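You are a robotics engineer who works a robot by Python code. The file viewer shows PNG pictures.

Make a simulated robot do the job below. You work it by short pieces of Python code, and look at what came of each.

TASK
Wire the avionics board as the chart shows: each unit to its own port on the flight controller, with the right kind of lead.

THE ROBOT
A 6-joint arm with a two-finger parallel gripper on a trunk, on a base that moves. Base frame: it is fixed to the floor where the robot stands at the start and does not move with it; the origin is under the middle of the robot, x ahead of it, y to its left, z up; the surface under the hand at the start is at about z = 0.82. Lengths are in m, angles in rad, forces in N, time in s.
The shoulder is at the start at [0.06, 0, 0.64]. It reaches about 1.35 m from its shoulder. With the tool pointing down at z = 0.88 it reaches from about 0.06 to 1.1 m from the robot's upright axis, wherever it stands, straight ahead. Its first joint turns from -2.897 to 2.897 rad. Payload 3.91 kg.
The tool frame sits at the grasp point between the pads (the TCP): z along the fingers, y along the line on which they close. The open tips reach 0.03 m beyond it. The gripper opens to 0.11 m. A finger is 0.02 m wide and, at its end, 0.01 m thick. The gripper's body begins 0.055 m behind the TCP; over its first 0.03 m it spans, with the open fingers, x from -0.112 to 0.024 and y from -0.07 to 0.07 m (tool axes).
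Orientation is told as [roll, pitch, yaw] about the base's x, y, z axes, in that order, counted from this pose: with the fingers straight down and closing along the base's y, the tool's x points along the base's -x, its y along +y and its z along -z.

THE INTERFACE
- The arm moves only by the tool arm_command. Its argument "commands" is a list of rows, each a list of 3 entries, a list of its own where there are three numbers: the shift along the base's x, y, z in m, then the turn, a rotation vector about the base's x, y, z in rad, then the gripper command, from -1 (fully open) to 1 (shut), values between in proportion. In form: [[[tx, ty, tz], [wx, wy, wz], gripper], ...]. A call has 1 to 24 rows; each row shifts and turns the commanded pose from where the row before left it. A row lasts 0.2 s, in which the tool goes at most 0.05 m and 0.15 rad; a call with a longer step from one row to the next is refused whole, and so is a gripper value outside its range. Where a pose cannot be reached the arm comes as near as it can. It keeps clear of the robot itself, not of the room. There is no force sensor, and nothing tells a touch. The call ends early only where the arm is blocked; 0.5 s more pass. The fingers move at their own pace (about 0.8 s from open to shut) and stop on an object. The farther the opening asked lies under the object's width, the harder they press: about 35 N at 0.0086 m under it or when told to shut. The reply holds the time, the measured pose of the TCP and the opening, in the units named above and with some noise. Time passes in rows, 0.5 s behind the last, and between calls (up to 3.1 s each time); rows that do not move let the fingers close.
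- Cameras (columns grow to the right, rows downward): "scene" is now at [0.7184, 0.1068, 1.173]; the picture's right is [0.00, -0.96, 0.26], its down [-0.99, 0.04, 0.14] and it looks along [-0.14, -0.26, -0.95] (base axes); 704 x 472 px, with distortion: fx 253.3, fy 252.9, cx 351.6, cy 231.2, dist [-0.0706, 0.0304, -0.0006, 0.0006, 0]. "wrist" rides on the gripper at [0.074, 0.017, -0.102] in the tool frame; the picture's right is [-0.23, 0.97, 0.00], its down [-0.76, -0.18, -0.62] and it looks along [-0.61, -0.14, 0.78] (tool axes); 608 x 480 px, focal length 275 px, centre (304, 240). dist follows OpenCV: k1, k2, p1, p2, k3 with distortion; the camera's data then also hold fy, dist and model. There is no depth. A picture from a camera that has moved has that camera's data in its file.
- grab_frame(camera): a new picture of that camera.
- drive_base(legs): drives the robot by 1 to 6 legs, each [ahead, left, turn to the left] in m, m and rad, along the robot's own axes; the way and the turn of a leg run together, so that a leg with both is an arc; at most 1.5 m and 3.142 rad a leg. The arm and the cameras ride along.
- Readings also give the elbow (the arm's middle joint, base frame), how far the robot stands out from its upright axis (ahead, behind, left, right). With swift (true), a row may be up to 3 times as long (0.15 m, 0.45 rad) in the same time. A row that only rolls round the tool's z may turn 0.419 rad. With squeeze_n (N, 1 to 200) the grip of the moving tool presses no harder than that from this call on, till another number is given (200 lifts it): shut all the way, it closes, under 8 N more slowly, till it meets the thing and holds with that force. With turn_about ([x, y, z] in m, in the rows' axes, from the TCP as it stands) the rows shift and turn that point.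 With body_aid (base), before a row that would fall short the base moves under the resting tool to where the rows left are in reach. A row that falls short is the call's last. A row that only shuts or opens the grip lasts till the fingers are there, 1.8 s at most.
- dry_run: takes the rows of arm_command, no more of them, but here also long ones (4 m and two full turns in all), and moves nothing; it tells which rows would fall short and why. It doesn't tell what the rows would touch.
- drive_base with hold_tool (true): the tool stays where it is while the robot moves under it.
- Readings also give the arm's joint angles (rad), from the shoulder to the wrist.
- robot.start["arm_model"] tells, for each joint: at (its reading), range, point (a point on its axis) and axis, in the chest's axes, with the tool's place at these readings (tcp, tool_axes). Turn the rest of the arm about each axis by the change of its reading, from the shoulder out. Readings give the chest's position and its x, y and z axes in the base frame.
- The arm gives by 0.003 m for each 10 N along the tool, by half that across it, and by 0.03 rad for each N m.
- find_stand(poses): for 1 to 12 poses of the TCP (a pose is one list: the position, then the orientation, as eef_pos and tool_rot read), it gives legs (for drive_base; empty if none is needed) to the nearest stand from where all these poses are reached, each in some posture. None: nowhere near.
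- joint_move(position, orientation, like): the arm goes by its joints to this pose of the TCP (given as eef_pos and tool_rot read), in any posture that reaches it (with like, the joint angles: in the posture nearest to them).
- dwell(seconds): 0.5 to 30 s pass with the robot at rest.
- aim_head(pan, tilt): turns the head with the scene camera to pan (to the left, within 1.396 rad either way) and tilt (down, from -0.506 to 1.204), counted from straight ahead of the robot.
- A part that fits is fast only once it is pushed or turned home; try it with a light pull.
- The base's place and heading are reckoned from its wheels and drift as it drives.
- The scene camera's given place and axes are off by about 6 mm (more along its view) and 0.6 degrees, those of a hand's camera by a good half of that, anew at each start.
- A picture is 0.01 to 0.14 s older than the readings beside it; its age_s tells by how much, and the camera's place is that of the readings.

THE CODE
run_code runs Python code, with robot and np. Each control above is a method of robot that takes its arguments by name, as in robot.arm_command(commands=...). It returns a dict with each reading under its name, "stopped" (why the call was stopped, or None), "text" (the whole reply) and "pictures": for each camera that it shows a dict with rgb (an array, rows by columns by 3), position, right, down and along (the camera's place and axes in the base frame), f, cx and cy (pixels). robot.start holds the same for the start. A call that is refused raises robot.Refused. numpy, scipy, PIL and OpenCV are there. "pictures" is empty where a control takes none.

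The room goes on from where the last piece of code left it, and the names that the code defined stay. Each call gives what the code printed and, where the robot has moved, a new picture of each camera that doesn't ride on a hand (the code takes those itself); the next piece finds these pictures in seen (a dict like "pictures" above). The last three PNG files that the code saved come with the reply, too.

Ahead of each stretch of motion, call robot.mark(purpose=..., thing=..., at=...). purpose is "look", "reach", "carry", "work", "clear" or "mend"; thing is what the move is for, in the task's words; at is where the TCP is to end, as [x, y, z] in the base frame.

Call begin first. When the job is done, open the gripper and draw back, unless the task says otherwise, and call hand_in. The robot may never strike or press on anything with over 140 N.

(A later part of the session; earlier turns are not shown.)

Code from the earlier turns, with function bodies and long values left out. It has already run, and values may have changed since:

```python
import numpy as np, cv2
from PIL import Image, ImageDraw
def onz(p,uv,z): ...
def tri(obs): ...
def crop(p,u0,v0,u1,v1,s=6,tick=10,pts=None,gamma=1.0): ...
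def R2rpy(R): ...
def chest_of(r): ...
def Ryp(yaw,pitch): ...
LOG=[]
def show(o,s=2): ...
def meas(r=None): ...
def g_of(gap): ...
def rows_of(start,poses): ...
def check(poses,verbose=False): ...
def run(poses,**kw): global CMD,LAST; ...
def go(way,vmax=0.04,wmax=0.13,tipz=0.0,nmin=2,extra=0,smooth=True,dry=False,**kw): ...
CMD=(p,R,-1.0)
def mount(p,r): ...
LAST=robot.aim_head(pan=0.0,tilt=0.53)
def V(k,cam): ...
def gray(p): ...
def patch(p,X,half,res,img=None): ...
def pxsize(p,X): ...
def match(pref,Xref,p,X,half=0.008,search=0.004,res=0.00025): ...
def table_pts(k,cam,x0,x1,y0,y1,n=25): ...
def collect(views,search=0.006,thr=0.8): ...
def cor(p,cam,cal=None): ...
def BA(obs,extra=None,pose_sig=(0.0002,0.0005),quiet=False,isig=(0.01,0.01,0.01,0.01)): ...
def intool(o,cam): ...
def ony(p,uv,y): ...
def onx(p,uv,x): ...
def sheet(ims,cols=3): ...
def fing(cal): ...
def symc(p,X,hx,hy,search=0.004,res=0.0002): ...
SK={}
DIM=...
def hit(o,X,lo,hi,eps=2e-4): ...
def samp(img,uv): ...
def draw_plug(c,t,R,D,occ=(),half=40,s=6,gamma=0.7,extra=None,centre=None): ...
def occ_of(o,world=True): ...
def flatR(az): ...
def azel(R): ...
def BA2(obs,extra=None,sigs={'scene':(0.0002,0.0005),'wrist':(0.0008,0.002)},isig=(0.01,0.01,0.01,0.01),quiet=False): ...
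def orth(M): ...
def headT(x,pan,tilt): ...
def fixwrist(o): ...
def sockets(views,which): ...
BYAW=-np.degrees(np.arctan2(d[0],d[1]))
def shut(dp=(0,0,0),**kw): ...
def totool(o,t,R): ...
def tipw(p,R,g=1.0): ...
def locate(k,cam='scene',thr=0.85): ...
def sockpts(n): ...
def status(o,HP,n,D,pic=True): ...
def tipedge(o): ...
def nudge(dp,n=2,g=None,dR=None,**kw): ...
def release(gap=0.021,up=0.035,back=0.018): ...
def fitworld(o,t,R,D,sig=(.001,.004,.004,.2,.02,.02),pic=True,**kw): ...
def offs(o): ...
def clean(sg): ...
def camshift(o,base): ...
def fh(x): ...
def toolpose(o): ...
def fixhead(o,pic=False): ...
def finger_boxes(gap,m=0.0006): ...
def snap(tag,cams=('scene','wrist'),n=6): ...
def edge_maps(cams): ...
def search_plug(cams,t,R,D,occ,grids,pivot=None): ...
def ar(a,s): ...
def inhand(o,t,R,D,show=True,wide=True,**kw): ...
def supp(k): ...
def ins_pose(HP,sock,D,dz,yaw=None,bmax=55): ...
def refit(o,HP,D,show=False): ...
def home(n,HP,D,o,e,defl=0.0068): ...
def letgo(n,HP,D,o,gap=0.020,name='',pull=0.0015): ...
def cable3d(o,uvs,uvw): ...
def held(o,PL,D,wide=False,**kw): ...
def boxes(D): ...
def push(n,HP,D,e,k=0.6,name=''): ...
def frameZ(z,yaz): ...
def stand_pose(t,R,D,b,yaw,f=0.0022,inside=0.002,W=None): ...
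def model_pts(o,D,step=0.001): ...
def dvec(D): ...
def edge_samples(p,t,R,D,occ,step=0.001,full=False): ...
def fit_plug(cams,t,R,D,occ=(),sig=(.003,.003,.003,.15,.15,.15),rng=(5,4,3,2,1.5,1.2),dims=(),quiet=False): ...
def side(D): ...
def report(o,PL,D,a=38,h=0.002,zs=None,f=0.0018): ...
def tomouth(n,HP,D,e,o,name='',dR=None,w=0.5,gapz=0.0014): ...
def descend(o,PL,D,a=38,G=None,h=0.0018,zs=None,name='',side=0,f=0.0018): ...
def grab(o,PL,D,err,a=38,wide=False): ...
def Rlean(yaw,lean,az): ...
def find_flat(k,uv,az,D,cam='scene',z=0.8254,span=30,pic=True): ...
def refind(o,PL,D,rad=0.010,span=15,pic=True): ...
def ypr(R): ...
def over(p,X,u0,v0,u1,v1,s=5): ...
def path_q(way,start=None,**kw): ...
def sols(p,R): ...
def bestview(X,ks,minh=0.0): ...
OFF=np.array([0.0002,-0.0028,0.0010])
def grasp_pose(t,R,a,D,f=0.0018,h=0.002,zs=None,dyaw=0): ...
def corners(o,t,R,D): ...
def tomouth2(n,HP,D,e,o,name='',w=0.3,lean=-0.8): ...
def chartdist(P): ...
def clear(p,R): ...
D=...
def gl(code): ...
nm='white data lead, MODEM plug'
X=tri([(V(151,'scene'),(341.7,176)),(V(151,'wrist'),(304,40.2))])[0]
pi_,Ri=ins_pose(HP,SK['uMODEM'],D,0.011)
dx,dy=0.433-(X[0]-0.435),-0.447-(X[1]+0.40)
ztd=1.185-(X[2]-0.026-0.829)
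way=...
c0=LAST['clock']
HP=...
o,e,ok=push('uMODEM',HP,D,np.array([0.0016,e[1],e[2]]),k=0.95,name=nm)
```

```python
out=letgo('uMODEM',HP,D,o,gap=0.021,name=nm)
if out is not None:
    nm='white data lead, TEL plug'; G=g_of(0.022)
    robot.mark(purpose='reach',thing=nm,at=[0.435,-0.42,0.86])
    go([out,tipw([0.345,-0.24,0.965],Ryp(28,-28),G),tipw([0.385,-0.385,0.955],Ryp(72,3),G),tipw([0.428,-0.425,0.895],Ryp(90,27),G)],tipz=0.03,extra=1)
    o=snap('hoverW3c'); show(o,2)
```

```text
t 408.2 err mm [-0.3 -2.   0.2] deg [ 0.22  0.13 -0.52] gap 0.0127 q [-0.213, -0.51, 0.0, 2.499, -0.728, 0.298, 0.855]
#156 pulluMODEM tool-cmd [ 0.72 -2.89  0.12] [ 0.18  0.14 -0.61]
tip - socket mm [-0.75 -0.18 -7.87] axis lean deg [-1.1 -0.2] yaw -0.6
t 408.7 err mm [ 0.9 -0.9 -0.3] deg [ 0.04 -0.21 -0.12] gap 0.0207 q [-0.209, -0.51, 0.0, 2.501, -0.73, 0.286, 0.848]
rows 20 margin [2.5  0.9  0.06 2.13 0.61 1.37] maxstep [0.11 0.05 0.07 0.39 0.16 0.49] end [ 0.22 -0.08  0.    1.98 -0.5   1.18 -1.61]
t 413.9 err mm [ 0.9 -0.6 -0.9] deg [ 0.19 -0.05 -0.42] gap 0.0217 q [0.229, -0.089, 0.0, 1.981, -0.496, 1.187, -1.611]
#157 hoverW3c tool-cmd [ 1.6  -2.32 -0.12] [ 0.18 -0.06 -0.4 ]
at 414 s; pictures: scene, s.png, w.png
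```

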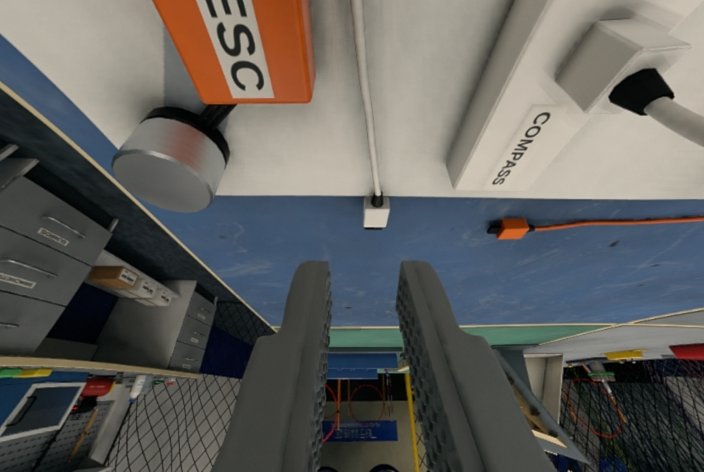

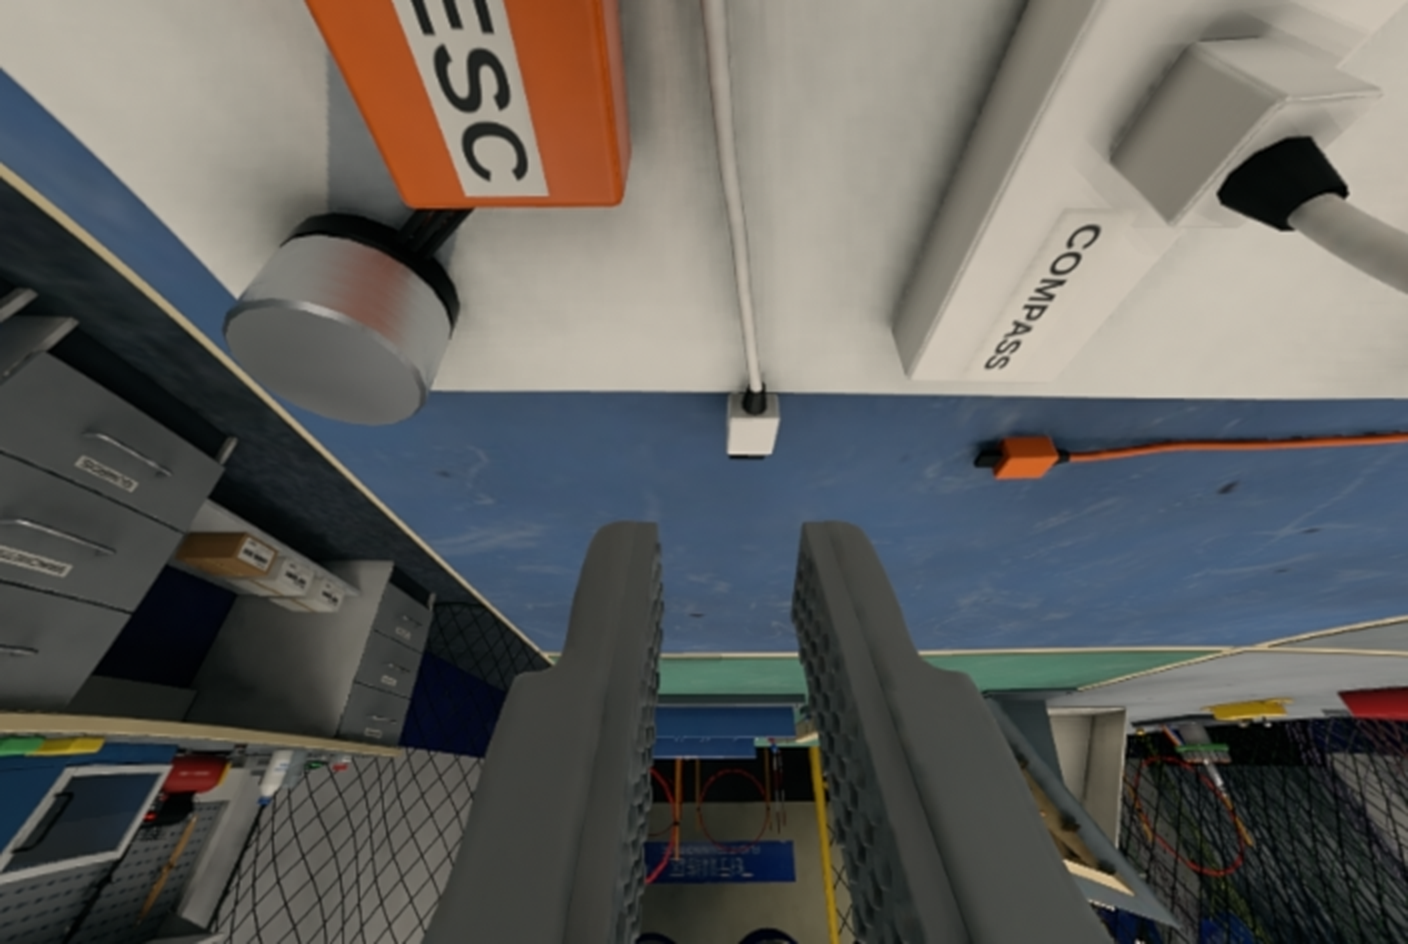

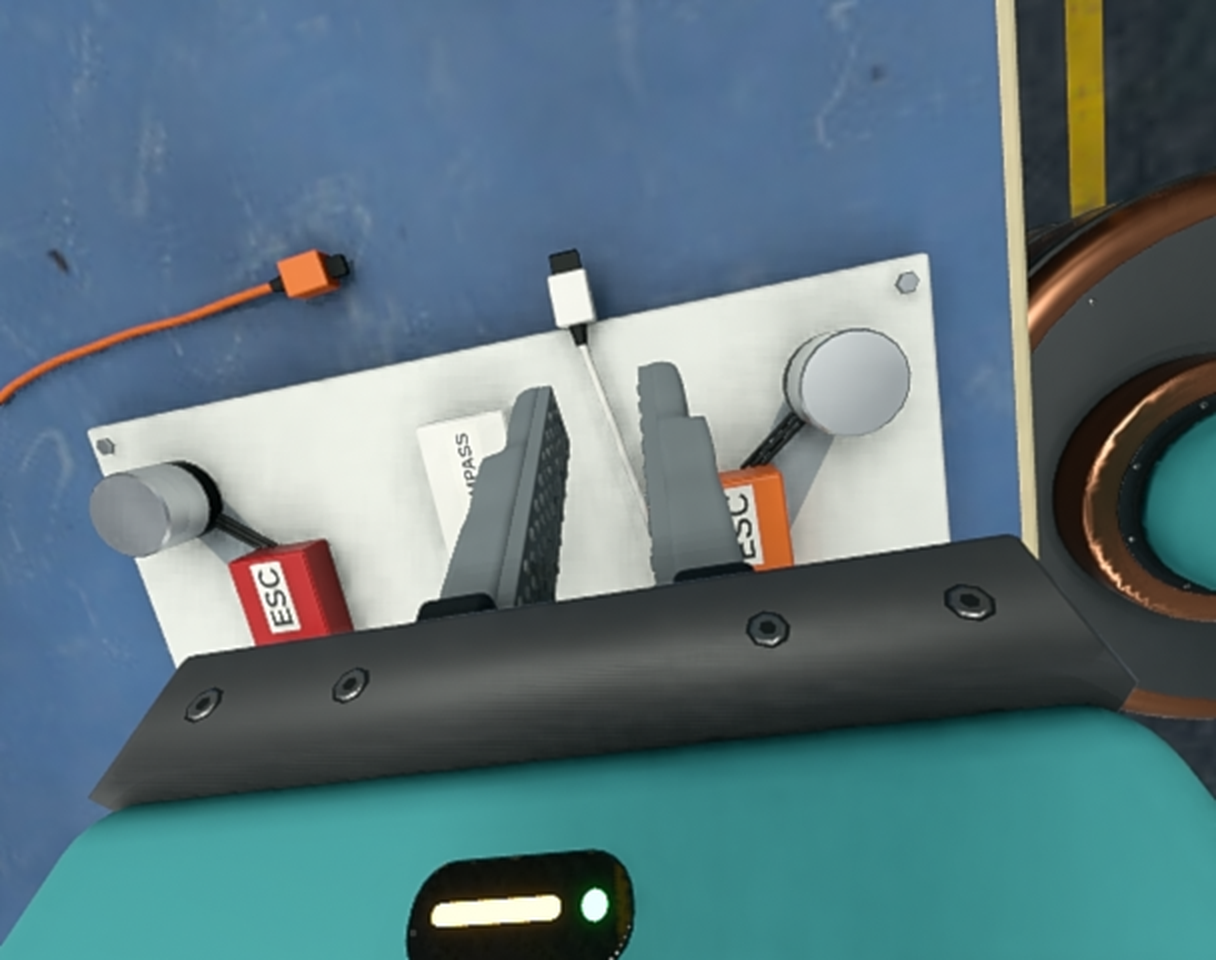

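```python
X=tri([(V(157,'scene'),(377,202)),(V(157,'wrist'),(288.7,163.5))])[0]; print(X)
cams=[cor(o[c],c) for c in ('wrist','scene')]; occ=occ_of(o)
t,R,sc=search_plug(cams,np.array([X[0],X[1]-0.018,X[2]-0.003]),flatR(-88),D,occ,{0:ar(.003,.001),1:ar(.002,.0007),2:ar(.003,.001),3:np.radians(ar(6,3)),4:np.radians(ar(24,4))})
PL=fitworld(o,t,R,D,sig=(.002,.002,.002,.1,.1,.1),rng=(2,1.5,1.2,1.0))
S_=[]
for k in range(len(LOG)):
    for s in supp(k):
        if s[0][0]<-0.25 and s[0][2]>-0.35: S_.append((tuple(np.round(s[0],1)),k,s[0],s[1]))
seen_=set()
for s in sorted(S_):
    if s[0] in seen_: continue
    seen_.add(s[0]); print(s[1:])
print(intool(o,'scene')['position'])
```

```text
[ 0.43933098 -0.45393329  0.83714515]
fit n [136, 138] rms 0.3 move [-0.4 -0.5  0.5] [ 0.7 -0.   0.6] sd [0.13 0.07 0.08] [0.3 0.4 0.6] 
plug [ 439.3 -473.4  835.7] [-90.3  -0.   -0.6]
(2, [-0.977, 0.01, -0.213], 0.1449)
(0, [-1.0, 0.001, -0.002], 0.1223)
(24, [-0.865, 0.008, 0.501], 0.0496)
(49, [-0.833, -0.543, 0.105], 0.1006)
(105, [-0.783, -0.296, 0.547], 0.0518)
(45, [-0.848, -0.195, 0.492], 0.0549)
(28, [-0.76, 0.65, 0.003], 0.1045)
(64, [-0.682, 0.01, 0.731], 0.0287)
(9, [-0.598, 0.023, 0.801], 0.0304)
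(50, [-0.634, 0.773, -0.003], 0.0966)
(34, [-0.542, 0.75, 0.379], 0.0537)
(51, [-0.352, 0.827, 0.438], 0.0388)
(53, [-0.349, 0.827, 0.44], 0.0391)
[-0.05832092  0.00566013 -0.03638319]
at 414 s; pictures: a.png
```

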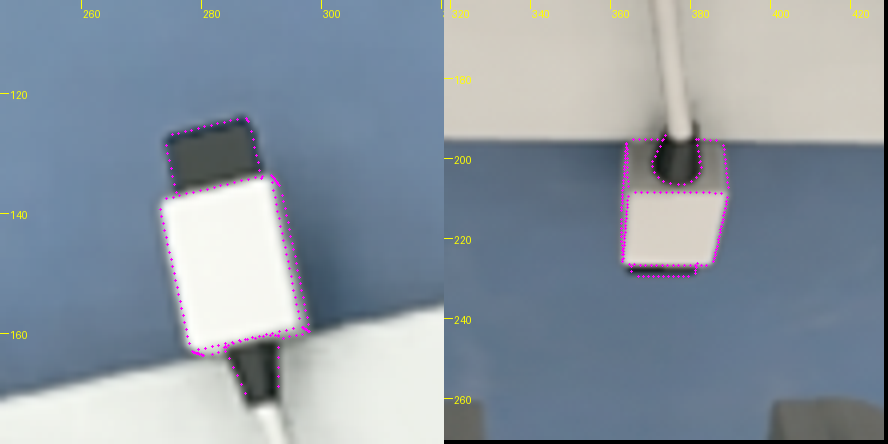

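```python
seen_=set()
for k in range(len(LOG)):
    for s in supp(k):
        if s[0][0]>0.45:
            key=tuple(np.round(np.array(s[0])*15))
            if key in seen_: continue
            seen_.add(key); print(k,s)
print('head side')
for k in range(len(LOG)):
    for s in supp(k):
        if s[0][0]<-0.2: 
            key=tuple(np.round(np.array(s[0])*25))
            if key in seen_: continue
            seen_.add(key); print(k,s[:2],np.round(LOG[k]['r']['head pan, tilt'],2))
# board top height from its edge
pw=V(157,'wrist'); ps_=V(157,'scene')
for z in (0.828,0.829,0.830,0.831,0.832): print(z,onz(pw,[(240,172.6),(330,154.3)],z)[:,1].round(4),onz(ps_,[(300,195.7),(430,197)],z)[:,1].round(4))
sheet([crop(pw,235,120,335,185,s=8),crop(ps_,290,170,440,235,s=6)],2).save('b.png')
```

```text
15 ([0.788, -0.033, 0.615], 0.027, 'tip 0.0263 cam -0.0027')
16 ([0.787, 0.062, 0.613], 0.0273, 'tip 0.0263 cam -0.0008')
18 ([0.901, 0.02, 0.434], 0.0411, 'tip 0.0220 cam 0.0254')
37 ([0.569, -0.763, -0.306], 0.1206, 'tip -0.0035 cam 0.0597')
37 ([0.675, 0.646, -0.357], 0.1374, 'tip -0.0040 cam 0.1009')
38 ([0.555, 0.713, 0.428], 0.0339, 'tip 0.0184 cam 0.0131')
49 ([0.537, -0.749, 0.389], 0.032, 'tip 0.0170 cam -0.0132')
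57 ([0.495, -0.777, 0.389], 0.034, 'tip 0.0166 cam -0.0169')
65 ([0.785, 0.102, 0.611], 0.0272, 'tip 0.0262 cam 0.0001')
76 ([0.84, -0.014, 0.542], 0.0256, 'tip 0.0247 cam 0.0091')
97 ([0.729, -0.385, 0.566], 0.0337, 'tip 0.0243 cam -0.0093')
98 ([0.751, -0.303, 0.586], 0.0319, 'tip 0.0251 cam -0.0080')
106 ([0.604, -0.171, -0.778], 0.2289, 'tip -0.0173 cam 0.1222')
114 ([0.773, 0.46, 0.436], 0.0346, 'tip 0.0208 cam 0.0240')
115 ([0.589, 0.669, 0.453], 0.0326, 'tip 0.0195 cam 0.0123')
133 ([0.866, -0.069, 0.496], 0.0302, 'tip 0.0235 cam 0.0146')
135 ([0.783, -0.271, 0.56], 0.0309, 'tip 0.0246 cam -0.0022')
145 ([0.729, -0.182, -0.66], 0.2076, 'tip -0.0125 cam 0.1195')
head side
0 ([-1.0, 0.001, -0.002], 0.1223) [-0.3  0.1]
2 ([-0.977, 0.01, -0.213], 0.1449) [-0.3  0.1]
5 ([-0.708, 0.012, -0.706], 0.2117) [0.17 0.53]
7 ([-0.789, 0.028, -0.613], 0.195) [0.   0.53]
9 ([-0.598, 0.023, 0.801], 0.0304) [0.   0.53]
13 ([-0.58, 0.023, 0.814], 0.031) [0.   0.53]
19 ([-0.571, 0.024, 0.821], 0.0305) [0.   0.53]
20 ([-0.573, 0.015, 0.82], 0.03) [0.   0.53]
21 ([-0.567, 0.014, 0.823], 0.0309) [0.   0.53]
24 ([-0.865, 0.008, 0.501], 0.0496) [0.   0.53]
26 ([-0.788, 0.02, -0.615], 0.1953) [0.   0.53]
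28 ([-0.76, 0.65, 0.003], 0.1045) [0.   0.53]
34 ([-0.542, 0.75, 0.379], 0.0537) [0.   0.53]
35 ([-0.493, 0.766, 0.412], 0.049) [0.   0.53]
38 ([-0.561, 0.701, -0.44], 0.1631) [0.   0.53]
45 ([-0.848, -0.195, 0.492], 0.0549) [0.   0.53]
49 ([-0.833, -0.543, 0.105], 0.1006) [0.   0.53]
50 ([-0.634, 0.773, -0.003], 0.0966) [0.   0.53]
51 ([-0.352, 0.827, 0.438], 0.0388) [0.   0.53]
59 ([-0.632, 0.029, 0.775], 0.0297) [0.   0.53]
64 ([-0.682, 0.01, 0.731], 0.0287) [0.   0.53]
80 ([-0.787, -0.024, -0.617], 0.2014) [0.   0.53]
81 ([-0.623, 0.025, 0.782], 0.0294) [0.   0.53]
87 ([-0.829, 0.048, -0.558], 0.1809) [0.   0.53]
88 ([-0.783, 0.023, -0.622], 0.1943) [0.   0.53]
90 ([-0.881, 0.014, 0.472], 0.0513) [0.   0.53]
105 ([-0.783, -0.296, 0.547], 0.0518) [0.   0.53]
0.828 [-0.4562 -0.4545] [-0.4588 -0.4602]
0.829 [-0.4562 -0.4544] [-0.4577 -0.4591]
0.83 [-0.4561 -0.4544] [-0.4566 -0.4579]
0.831 [-0.456  -0.4543] [-0.4554 -0.4568]
0.832 [-0.4559 -0.4542] [-0.4543 -0.4556]
at 414 s; pictures: b.png
```

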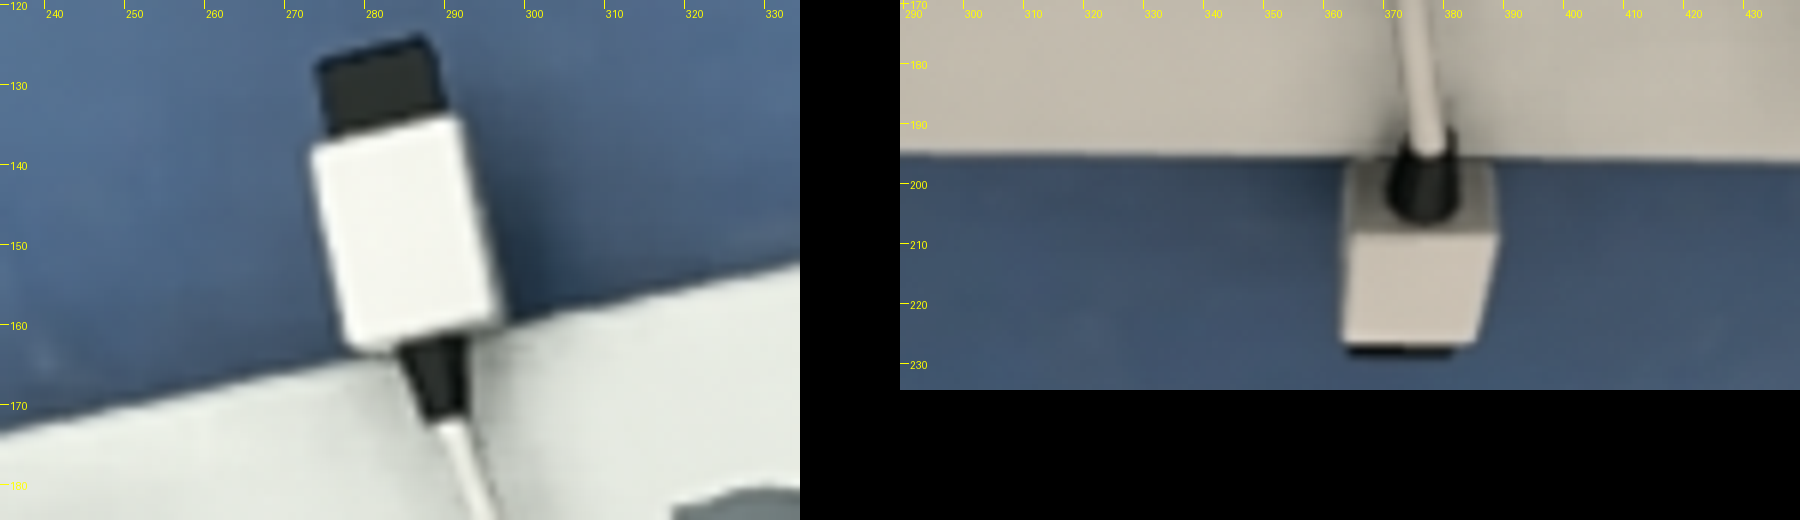

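```python
ZB=0.8308; PL=(PL[0],flatR(azel(PL[1])[0])); A_=34
pg,Rg=grasp_pose(*PL,A_,D,f=0.0022,h=0.002,zs=ZB); pc=pg-np.array([0.001,-0.002,0.0005])
robot.mark(purpose='reach',thing=nm,at=[float(v) for v in pg])
go([(pc+[0,0,0.03],Ryp(ypr(Rg)[0],32),G),(pc+[0,0,0.012],Rg,G),(pc,Rg,G)],vmax=0.018,tipz=0.025)
o=snap('down'); PL,err=report(o,PL,D,A_,0.002,ZB,0.0022)
```

```text
rows 6 margin [2.61 1.38 0.51 2.19 0.82 1.39] maxstep [0.01 0.02 0.03 0.05 0.03 0.05] end [ 0.24 -0.02  0.    2.06 -0.67  1.07 -1.48]
t 415.4 err mm [0.9 0.4 0.5] deg [ 0.02 -0.29 -0.24] gap 0.0218 q [0.243, -0.031, 0.0, 2.058, -0.67, 1.066, -1.475]
#158 down tool-cmd [ 1.98 -1.5   0.69] [ 0.02 -0.34 -0.24]
fit n [118, 85] rms 0.29 move [0.2 0.1 0.1] [-0.5  0.3 -0.4] sd [0.06 0.06 0.06] [0.2 0.3 0.4] 
plug [ 439.2 -473.5  836. ] [-90.8   0.3   0.4]
c1: s -1.0 depth 7.7 side -0.8 | c2 behind front 2.8 | z of c1 833.0
off [0.8 0.6 0.2] yaw off 0.3
at 415 s; pictures: scene, a.png
```

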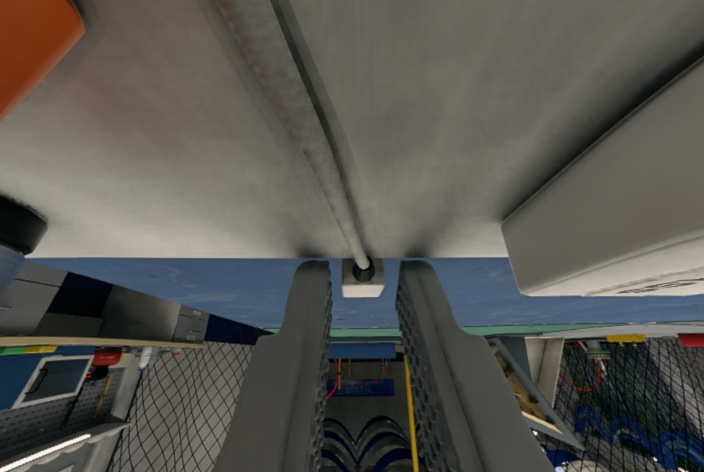

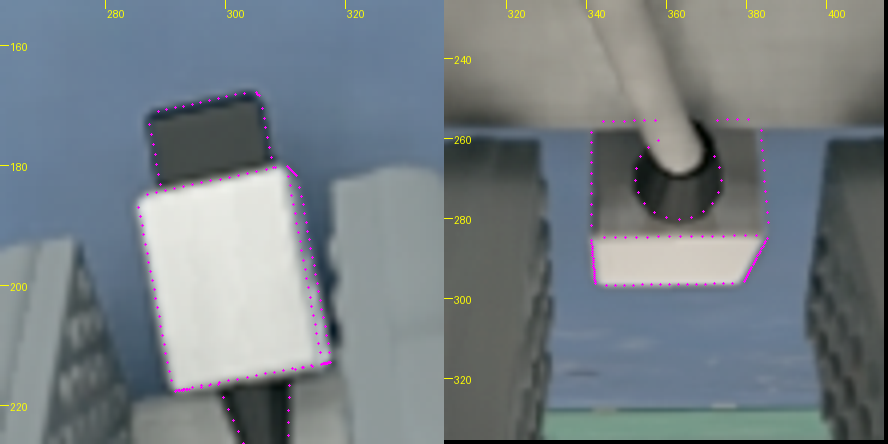

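```python
o,HP=grab(o,PL,D,err*[1,0.5,0]+[0,0,0.0007])
```

```text
t 416.3 err mm [-1.1  1.1  0.3] deg [-0.09 -0.09 -0.2 ] gap 0.0128 q [0.243, -0.031, 0.0, 2.059, -0.672, 1.07, -1.475]
#159 shut tool-cmd [ 0.95 -0.95  0.62] [-0.08 -0.1  -0.25]
expected angle 56.2 [ 8.   0.  37.5]
fit n [61, 49] rms 0.32 move [-0.1  0.4 -0.2] [ 0.2 -0.1 -0.3] sd [0.06 0.09 0.06] [0.3 0.2 0.5] 
in hand [ 8.3   0.41 37.34] angle 55.1 side tilt -0.2 twist -0.3 tip [14.45  0.38 41.63]
c1: s -1.3 depth 8.4 side -0.1 | c2 behind front 3.3 | z of c1 832.9
at 416 s; pictures: scene, a.png
```

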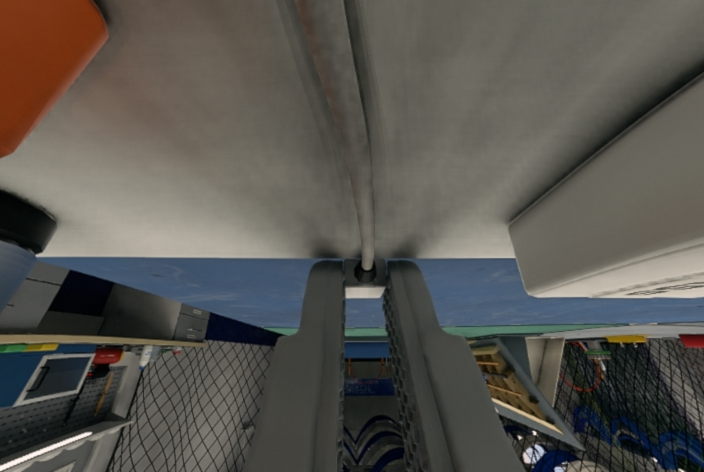

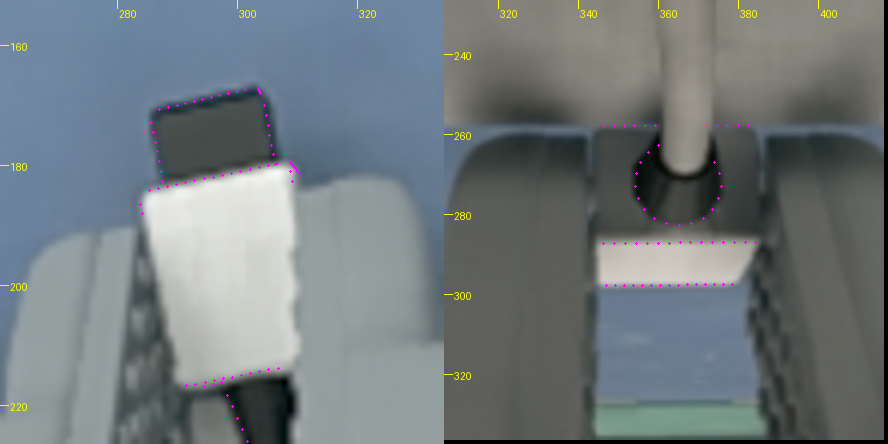

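```python
pi_,Ri=ins_pose(HP,SK['TEL'],D,0.014,bmax=55.3); p0=CMD[0]
way=[(p0+[0,0.003,0.03],CMD[1],1.0),tipw([0.425,-0.435,0.95],Ryp(78,8)),tipw([0.405,-0.36,1.03],Ryp(38,-28)),tipw([0.435,-0.285,0.99],Ryp(5,-50)),(pi_-OFF+[-0.022,-0.003,0.035],Ryp(BYAW,-55),1.0),(pi_-OFF,Ri,1.0)]
robot.mark(purpose='carry',thing=nm,at=[float(v) for v in ins_pose(HP,SK['TEL'],D,0)[0]])
c0=LAST['clock']; go(way,tipz=0.03,vmax=0.028,extra=1)
if LAST['clock']!=c0:
    o=snap('hoverTEL'); HP=refit(o,HP,D); e=status(o,HP,'TEL',D); Image.fromarray(o['wrist']['rgb']).save('w.png')
```

```text
rows 25 margin [2.35 1.07 0.27 2.19 0.59 1.32] maxstep [0.06 0.04 0.06 0.14 0.16 0.14] end [ 0.12 -0.24  0.    2.29  0.53  0.15 -0.57]
t 422.5 err mm [ 1.6 -1.8 -0.7] deg [ 0.16 -0.15 -0.32] gap 0.0128 q [0.12, -0.25, 0.0, 2.293, 0.534, 0.154, -0.579]
#160 hoverTEL tool-cmd [ 1.59 -3.04 -0.05] [ 0.23 -0.15 -0.27]
fit n [61, 49] rms 0.33 move [-0.  -0.1  0.3] [-0.1  0.9 -0.3] sd [0.07 0.07 0.08] [0.2 0.3 0.4] 
in hand [ 8.56  0.3  37.54] angle 56.1 tip [14.79  0.28 41.72]
tip - socket mm [ 1.37 -0.32 12.7 ] axis lean deg [-0.8  0.1] yaw 0.3
at 422 s; pictures: scene, a.png, w.png
```

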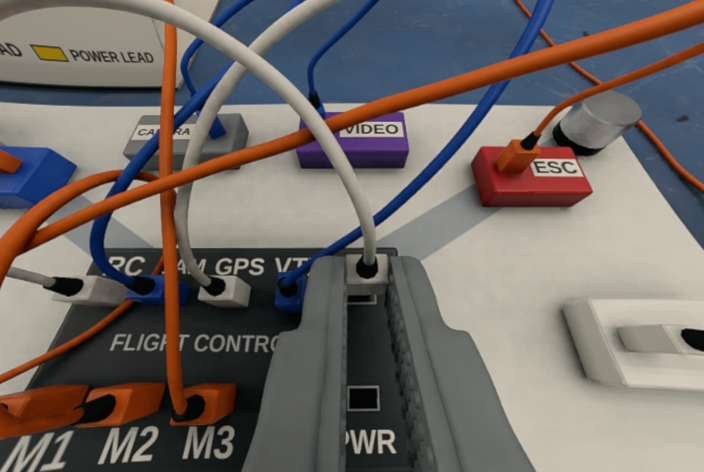

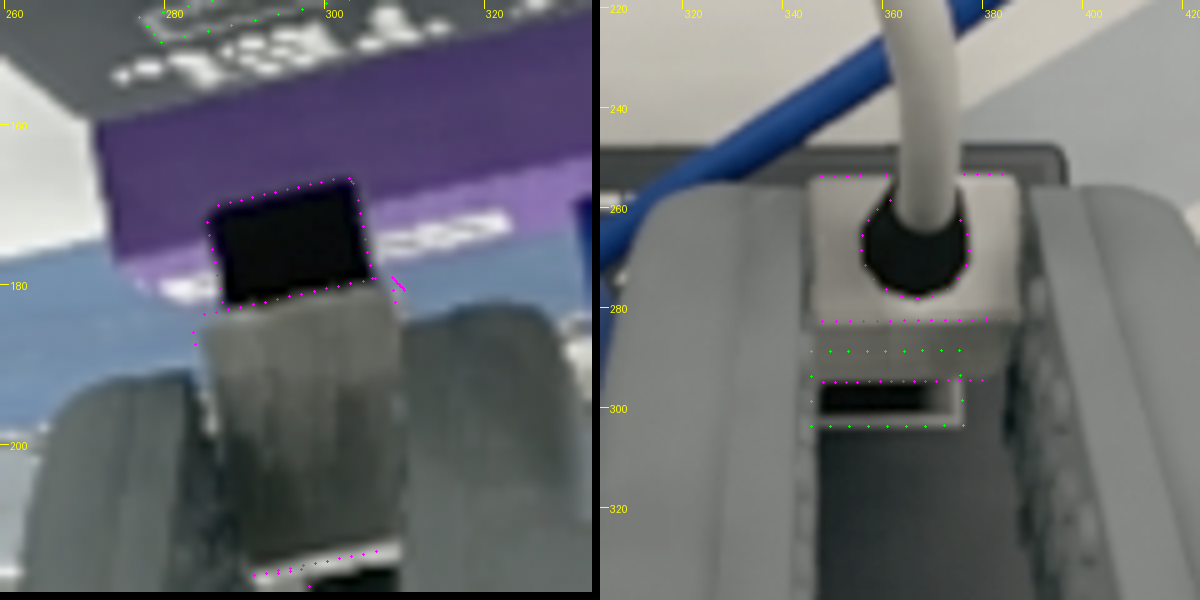

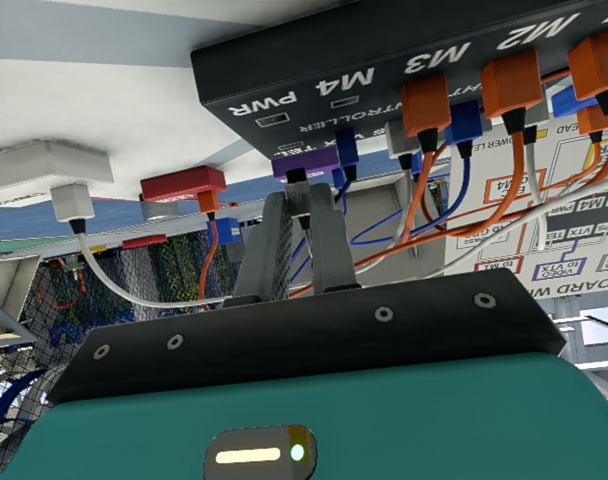

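```python
o,e=tomouth2('TEL',HP,D,e,o,name=nm,lean=-1.0)
ok=False
if abs(e[:2]).max()<0.0011 and e[2]>0.0003: o,e,ok=push('TEL',HP,D,e,k=0.8,name=nm)
print(ok,cor(o['wrist'],'wrist')['position'])
```

```text
dR [0. 0. 0.]
t 423.5 err mm [-1.  -2.5 -0.2] deg [ 0.16 -0.04 -0.32] gap 0.0128 q [0.122, -0.244, 0.0, 2.313, 0.625, 0.136, -0.67]
#161 mouthTEL tool-cmd [ 0.19 -3.27 -0.03] [ 0.24 -0.11 -0.27]
tip - socket mm [-1.01 -0.29  1.08] axis lean deg [-0.8  0.2] yaw 0.3
t 424.7 err mm [ 0.5 -2.   3. ] deg [ 0.12 -0.61 -0.31] gap 0.0128 q [0.119, -0.239, 0.0, 2.32, 0.695, 0.119, -0.738]
#162 enterTEL tool-cmd [ 0.32 -2.87  3.21] [ 0.18 -0.57 -0.35]
tip - socket mm [ 0.22  0.27 -2.35] axis lean deg [-0.4  0.1] yaw 0.3
t 425.8 err mm [-0.4 -0.9  6.3] deg [ 0.11 -1.07 -0.54] gap 0.0128 q [0.117, -0.234, 0.0, 2.332, 0.833, 0.096, -0.876]
#163 homeTEL tool-cmd [-0.06 -2.88  7.42] [ 0.08 -1.1  -0.5 ]
tip - socket mm [ 0.17  0.12 -8.34] axis lean deg [ 0.2 -0. ] yaw 0.1
True [ 0.35860249 -0.23125471  0.87063854]
at 426 s; pictures: scene, a.png
```

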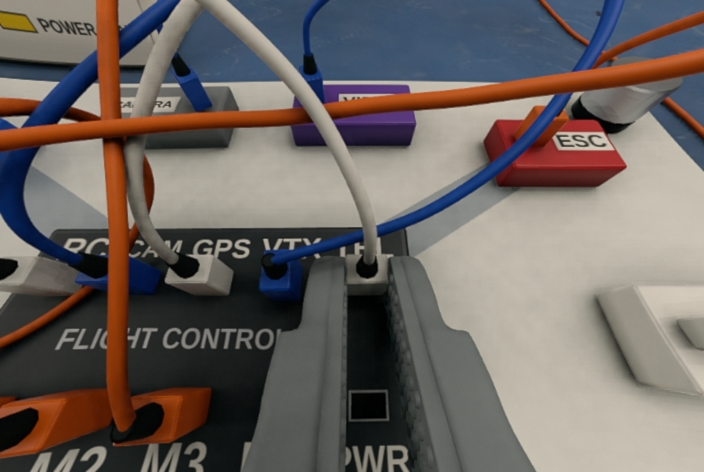

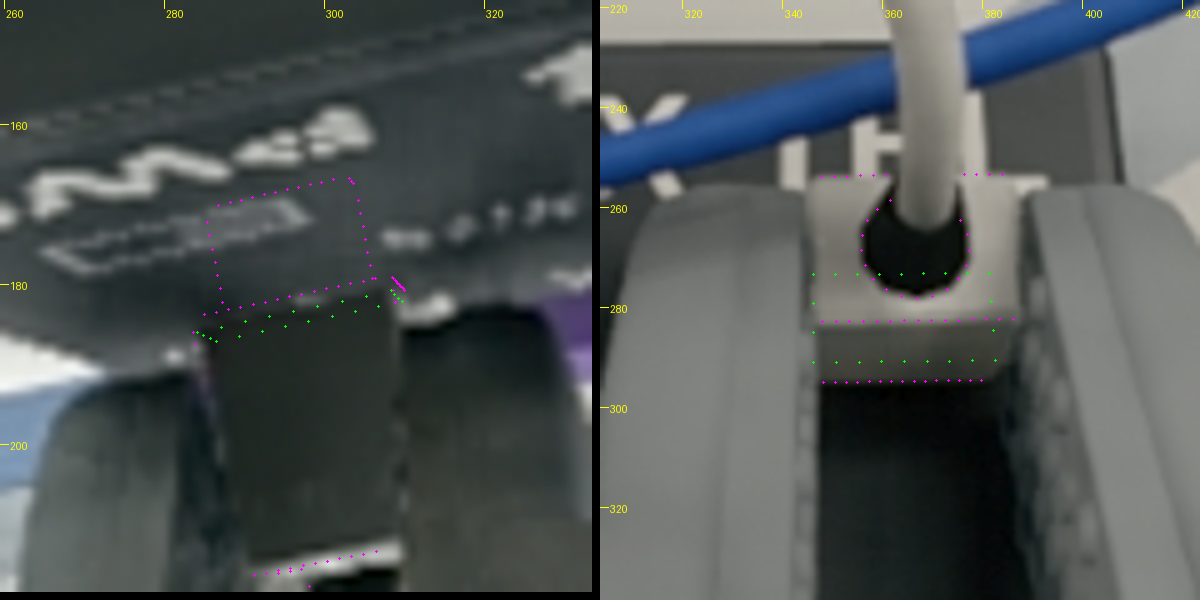

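```python
out=letgo('TEL',HP,D,o,gap=0.019,name=nm)
if out is not None:
    p0,Rc,g_=CMD; D=DIM['power']; G=g_of(0.024)
    PL=find_flat(127,(287,162),88,D,span=21); PL=(PL[0],flatR(azel(PL[1])[0])); pg,Rg=grasp_pose(*PL,38,D); nm='yellow power lead'
    robot.mark(purpose='reach',thing=nm,at=[float(v) for v in pg])
    c0=LAST['clock']
    go([(p0+[-0.03,-0.001,0.028],Rc,g_),tipw([0.41,-0.265,0.945],Ryp(0,-52),g_),tipw([0.365,-0.22,1.05],Ryp(-5,-42),G),tipw([0.38,0.0,1.07],Ryp(-35,-18),G),tipw([0.46,0.30,0.97],Ryp(-78,20),G),(pg+[0,0,0.04]-OFF,Rg,G)],tipz=0.03,vmax=0.045,extra=1)
    if LAST['clock']!=c0:
        o=snap('hoverY'); PL=refind(o,PL,D,rad=0.008); Image.fromarray(o['wrist']['rgb']).save('w.png')
```

```text
t 426.7 err mm [-0.3 -0.8 -0.4] deg [ 0.23 -0.04 -0.22] gap 0.0128 q [0.12, -0.234, 0.0, 2.323, 0.723, 0.119, -0.77]
#164 pullTEL tool-cmd [ 0.59 -3.02 -0.03] [ 0.23 -0.11 -0.23]
tip - socket mm [ 0.2   0.2  -8.32] axis lean deg [-0.8  0.1] yaw 0.4
t 427.5 err mm [-0.2 -1.9  1.2] deg [ 0.23 -0.04 -0.22] gap 0.0186 q [0.119, -0.234, 0.0, 2.321, 0.703, 0.119, -0.749]
fit n [120] rms 0.21 move [-0.   0.8  0.2] [-1.3  0.  -0.2] sd [0.3  0.36 0.38] [1.6 0.6 0.6] 
found [494.3 417.9 825.4] [80.7  0.   0.2] 0.81
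rows 25 margin [2.17 0.95 0.24 2.16 0.49 0.91] maxstep [0.13 0.08 0.08 0.16 0.15 0.26] end [-0.7   0.27  0.    1.66  0.61  0.77  2.09]
t 433.8 err mm [ 2.1 -1.1 -1.3] deg [-0.08  0.29 -0.13] gap 0.0237 q [-0.695, 0.264, 0.0, 1.658, 0.602, 0.782, 2.096]
#165 hoverY tool-cmd [ 3.24 -2.63  0.28] [-0.2   0.3  -0.16]
fit n [132, 118] rms 0.31 move [-0.  -0.1 -0.2] [-1.1 -0.6 -1.1] sd [0.07 0.05 0.09] [0.2 0.2 0.4] 
plug [493.8 420.4 825.3] [82.6 -0.6  1.1]
at 434 s; pictures: scene, b.png, a.png, w.png
```

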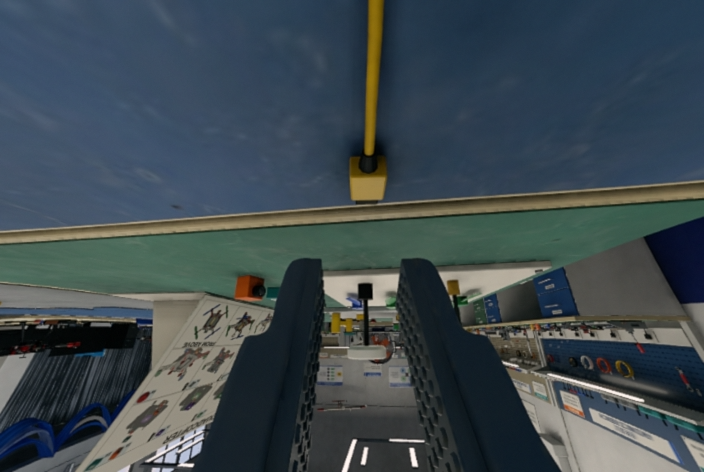

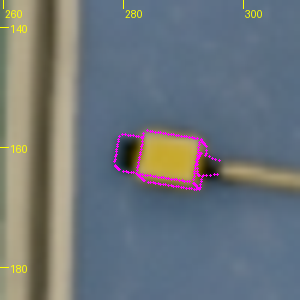

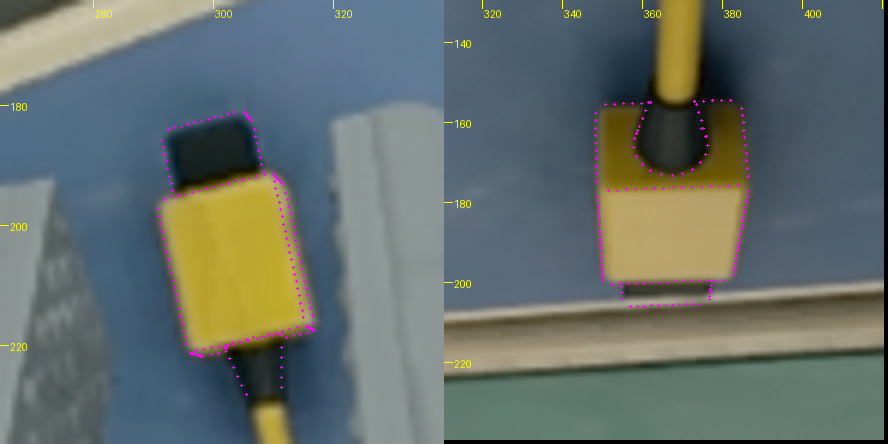

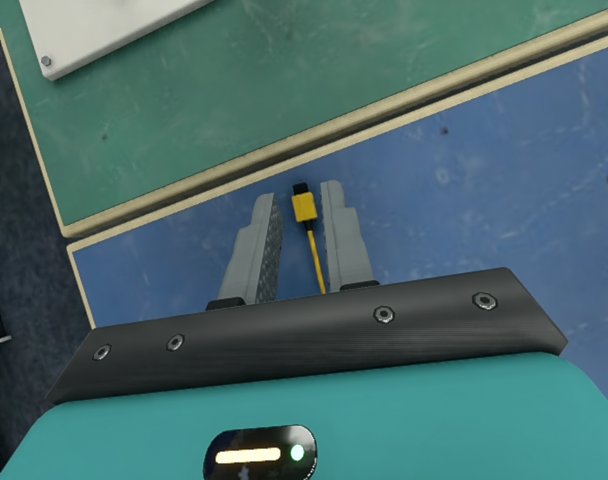

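```python
D.update(nw=0.0096,nh=0.0062,nl=0.0079)
PL=(PL[0],flatR(azel(PL[1])[0]))
o,PL,err=descend(o,PL,D,a=38,name=nm,f=0.002)
if np.abs(err).max()<0.003: o,HP=grab(o,PL,D,err)
```

```text
rows 4 margin [2.17 1.73 0.86 2.2  1.23 0.91] maxstep [0.   0.01 0.01 0.02 0.01 0.03] end [-0.69  0.29  0.    1.7   0.66  0.74  1.99]
t 435.2 err mm [ 0.5 -1.5  0.4] deg [-0.17  0.53 -0.36] gap 0.0237 q [-0.695, 0.284, 0.0, 1.703, 0.654, 0.744, 2.012]
#166 down tool-cmd [ 1.01 -2.87  0.16] [-0.3   0.41 -0.45]
fit n [132, 82] rms 0.3 move [-0.1  0.2 -0.1] [-0.5 -0.1 -0.6] sd [0.06 0.06 0.06] [0.2 0.2 0.4] 
plug [493.9 420.2 825.3] [82.1 -0.1  0.6]
c1: s 0.4 depth 8.8 side -0.2 | c2 behind front 2.2 | z of c1 821.3
off [-0.3 -0.  -0.8] yaw off 0.1
t 436.4 err mm [-0.1 -1.6 -0.1] deg [-0.36  0.46 -0.32] gap 0.0129 q [-0.695, 0.284, 0.0, 1.703, 0.653, 0.745, 2.014]
#167 shut tool-cmd [ 0.39 -2.88 -0.48] [-0.36  0.46 -0.45]
expected angle 52.3 [ 6.8  0.  36.9]
fit n [62, 46] rms 0.28 move [0.  0.3 0. ] [ 0.1 -0.  -0. ] sd [0.06 0.07 0.07] [0.2 0.2 0.4] 
in hand [ 7.03  0.32 36.66] angle 52.3 side tilt -0.1 twist -0.0 tip [13.28  0.3  41.49]
c1: s 0.3 depth 9.2 side 0.0 | c2 behind front 2.3 | z of c1 821.3
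at 436 s; pictures: scene, a.png
```

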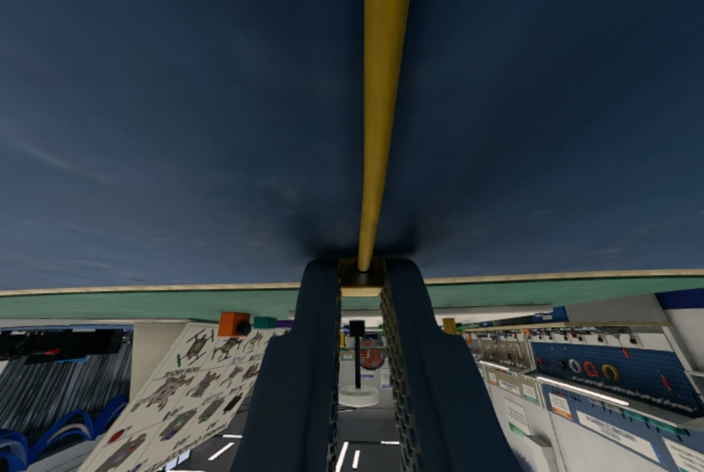

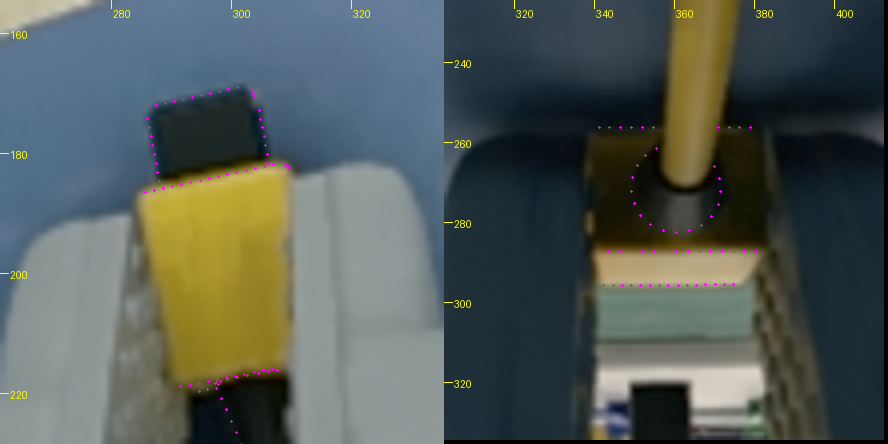

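```python
p0=CMD[0]; nm='yellow power lead, POWER plug'
way=[(p0+[0,-0.003,0.026],CMD[1],1.0),tipw([0.48,0.355,0.95],Ryp(-94,18)),tipw([0.45,0.24,1.09],Ryp(-88,-8)),tipw([0.39,0.08,1.215],Ryp(-80,-22)),tipw([0.365,-0.14,1.255],Ryp(-78,-24)),tipw([0.40,-0.30,1.20],Ryp(-86,-22)),tipw([0.42,-0.385,1.12],Ryp(-90,-22))]
robot.mark(purpose='carry',thing=nm,at=[float(v) for v in ins_pose(HP,SK['uPOWER'],D,0)[0]])
c0=LAST['clock']; go(way,tipz=0.03,vmax=0.033,wmax=0.12,extra=1)
if LAST['clock']!=c0:
    o=snap('hangY',n=1); Image.fromarray(o['wrist']['rgb']).save('w.png')
```

```text
rows 34 margin [ 2.15  1.31  0.86  2.21 -0.02  0.69] maxstep [0.07 0.03 0.07 0.13 0.13 0.1 ] end [ 0.19 -0.12  0.    1.58 -0.38  1.6   1.36]
NOT MOVED
at 436 s; pictures: none, as the robot has not moved
```

```python
way=[(p0+[0,-0.003,0.026],CMD[1],1.0),tipw([0.48,0.355,0.95],Ryp(-92,18)),tipw([0.45,0.24,1.08],Ryp(-72,-6)),tipw([0.38,0.08,1.205],Ryp(-55,-22)),tipw([0.345,-0.14,1.25],Ryp(-62,-25)),tipw([0.39,-0.30,1.195],Ryp(-82,-22)),tipw([0.42,-0.385,1.12],Ryp(-90,-22))]
c0=LAST['clock']; go(way,tipz=0.03,vmax=0.033,wmax=0.12,extra=1)
if LAST['clock']!=c0:
    o=snap('hangY',n=1); Image.fromarray(o['wrist']['rgb']).save('w.png')
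```

```text
rows 34 margin [2.15 1.25 0.86 2.21 0.13 0.75] maxstep [0.08 0.04 0.07 0.13 0.13 0.09] end [ 0.19 -0.12  0.    1.58 -0.38  1.6   1.36]
t 444.8 err mm [1.2 0.5 1.9] deg [ 0.06 -0.11 -0.31] gap 0.0129 q [0.187, -0.119, 0.0, 1.576, -0.379, 1.606, 1.37]
#168 hangY tool-cmd [ 2.18 -1.15  2.45] [-0.07 -0.23 -0.37]
at 445 s; pictures: scene, w.png
```

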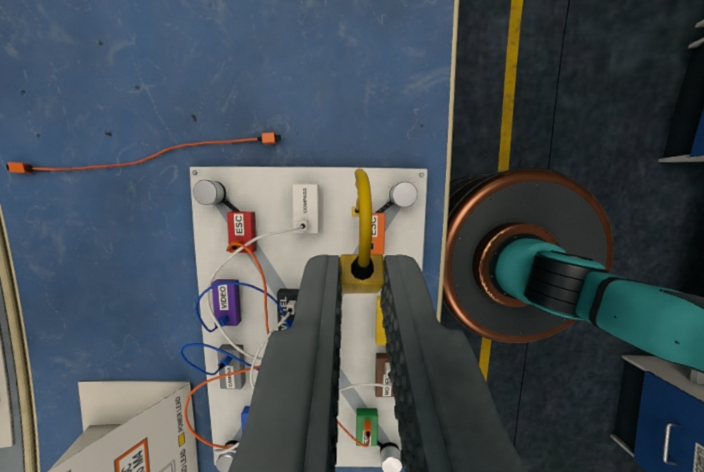

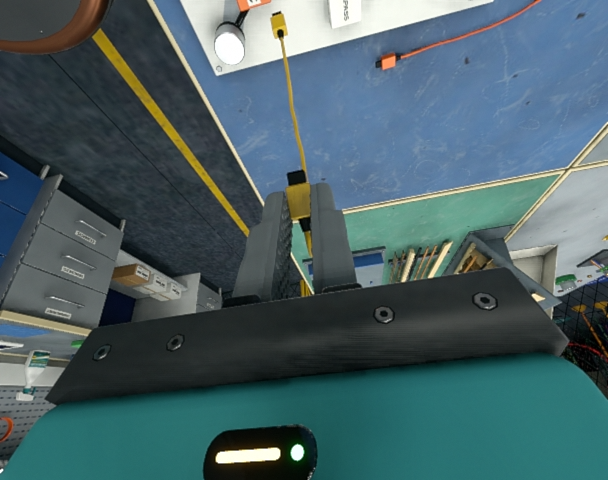

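```python
print(tri([(V(168,'scene'),(357,210)),(V(168,'wrist'),(280,30))]))
o=snap('hangYb',n=1); k=len(LOG)-1
sheet([crop(V(k,'scene'),310,120,400,230,s=7),crop(V(k,'wrist'),250,0,340,110,s=7)],2).save('a.png')
```

```text
(array([ 0.41766148, -0.39681349,  0.89868769]), [array([-0.22, -0.02]), array([-0.27,  0.05])])
#169 hangYb tool-cmd [ 2.09 -1.13  2.36] [-0.04 -0.23 -0.38]
at 448 s; pictures: a.png
```

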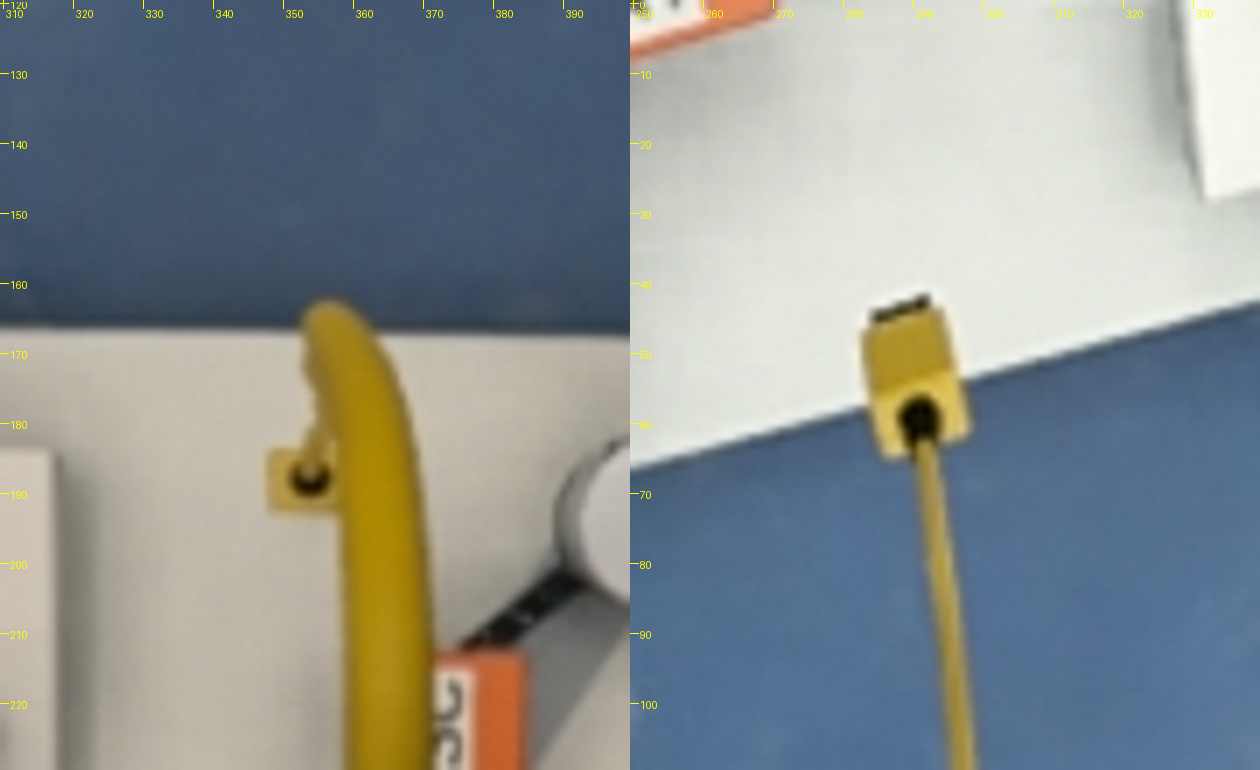

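```python
X=tri([(V(169,'scene'),(353.7,188)),(V(169,'wrist'),(291.3,59))])[0]; print(X)
pi_,Ri=ins_pose(HP,SK['uPOWER'],D,0.011)
dx,dy=0.436-(X[0]-0.42),-0.437-(X[1]-0.003+0.385); ztd=1.12-(X[2]-0.026-0.831); print(dx,dy,ztd)
way=[tipw([dx,dy-0.004,ztd+0.008],Ryp(-90,-22)),tipw([dx-0.008,dy+0.035,ztd-0.05],Ryp(-84,-28)),tipw([0.395,-0.29,0.975],Ryp(-52,-40)),tipw([0.372,-0.228,0.92],Ryp(-15,-50)),(pi_-OFF+[0,-0.004,0.024],Ryp(-3,-52),1.0),(pi_-OFF,Ri,1.0)]
c0=LAST['clock']; go(way,tipz=0.03,vmax=0.018,extra=1)
if LAST['clock']!=c0:
    o=snap('hoverPOWER'); HP=refit(o,HP,D); e=status(o,HP,'uPOWER',D); Image.fromarray(o['wrist']['rgb']).save('w.png')
```

```text
[ 0.421786   -0.42287926  0.90408102]
0.4342139970066377 -0.3961207401624586 1.0729189832037047
rows 23 margin [2.65 0.93 0.1  2.19 0.4  1.57] maxstep [0.03 0.04 0.06 0.23 0.11 0.3 ] end [-0.03 -0.53  0.    2.47 -0.15  0.29  0.17]
t 453.3 err mm [ 0.3 -2.2  0.9] deg [ 0.42 -0.02 -0.3 ] gap 0.0129 q [-0.023, -0.531, 0.0, 2.464, -0.122, 0.297, 0.155]
#170 hoverPOWER tool-cmd [ 1.03 -3.35  1.35] [ 0.46 -0.03 -0.33]
fit n [49, 48] rms 0.3 move [ 0.3  0.  -0.2] [ 0.1  0.6 -0. ] sd [0.06 0.07 0.08] [0.2 0.2 0.4] 
in hand [ 7.02  0.33 36.3 ] angle 52.9 tip [13.33  0.31 41.07]
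tip - socket mm [ 0.49 -0.39 11.59] axis lean deg [-0.6  0.3] yaw -0.3
at 453 s; pictures: scene, a.png, w.png
```

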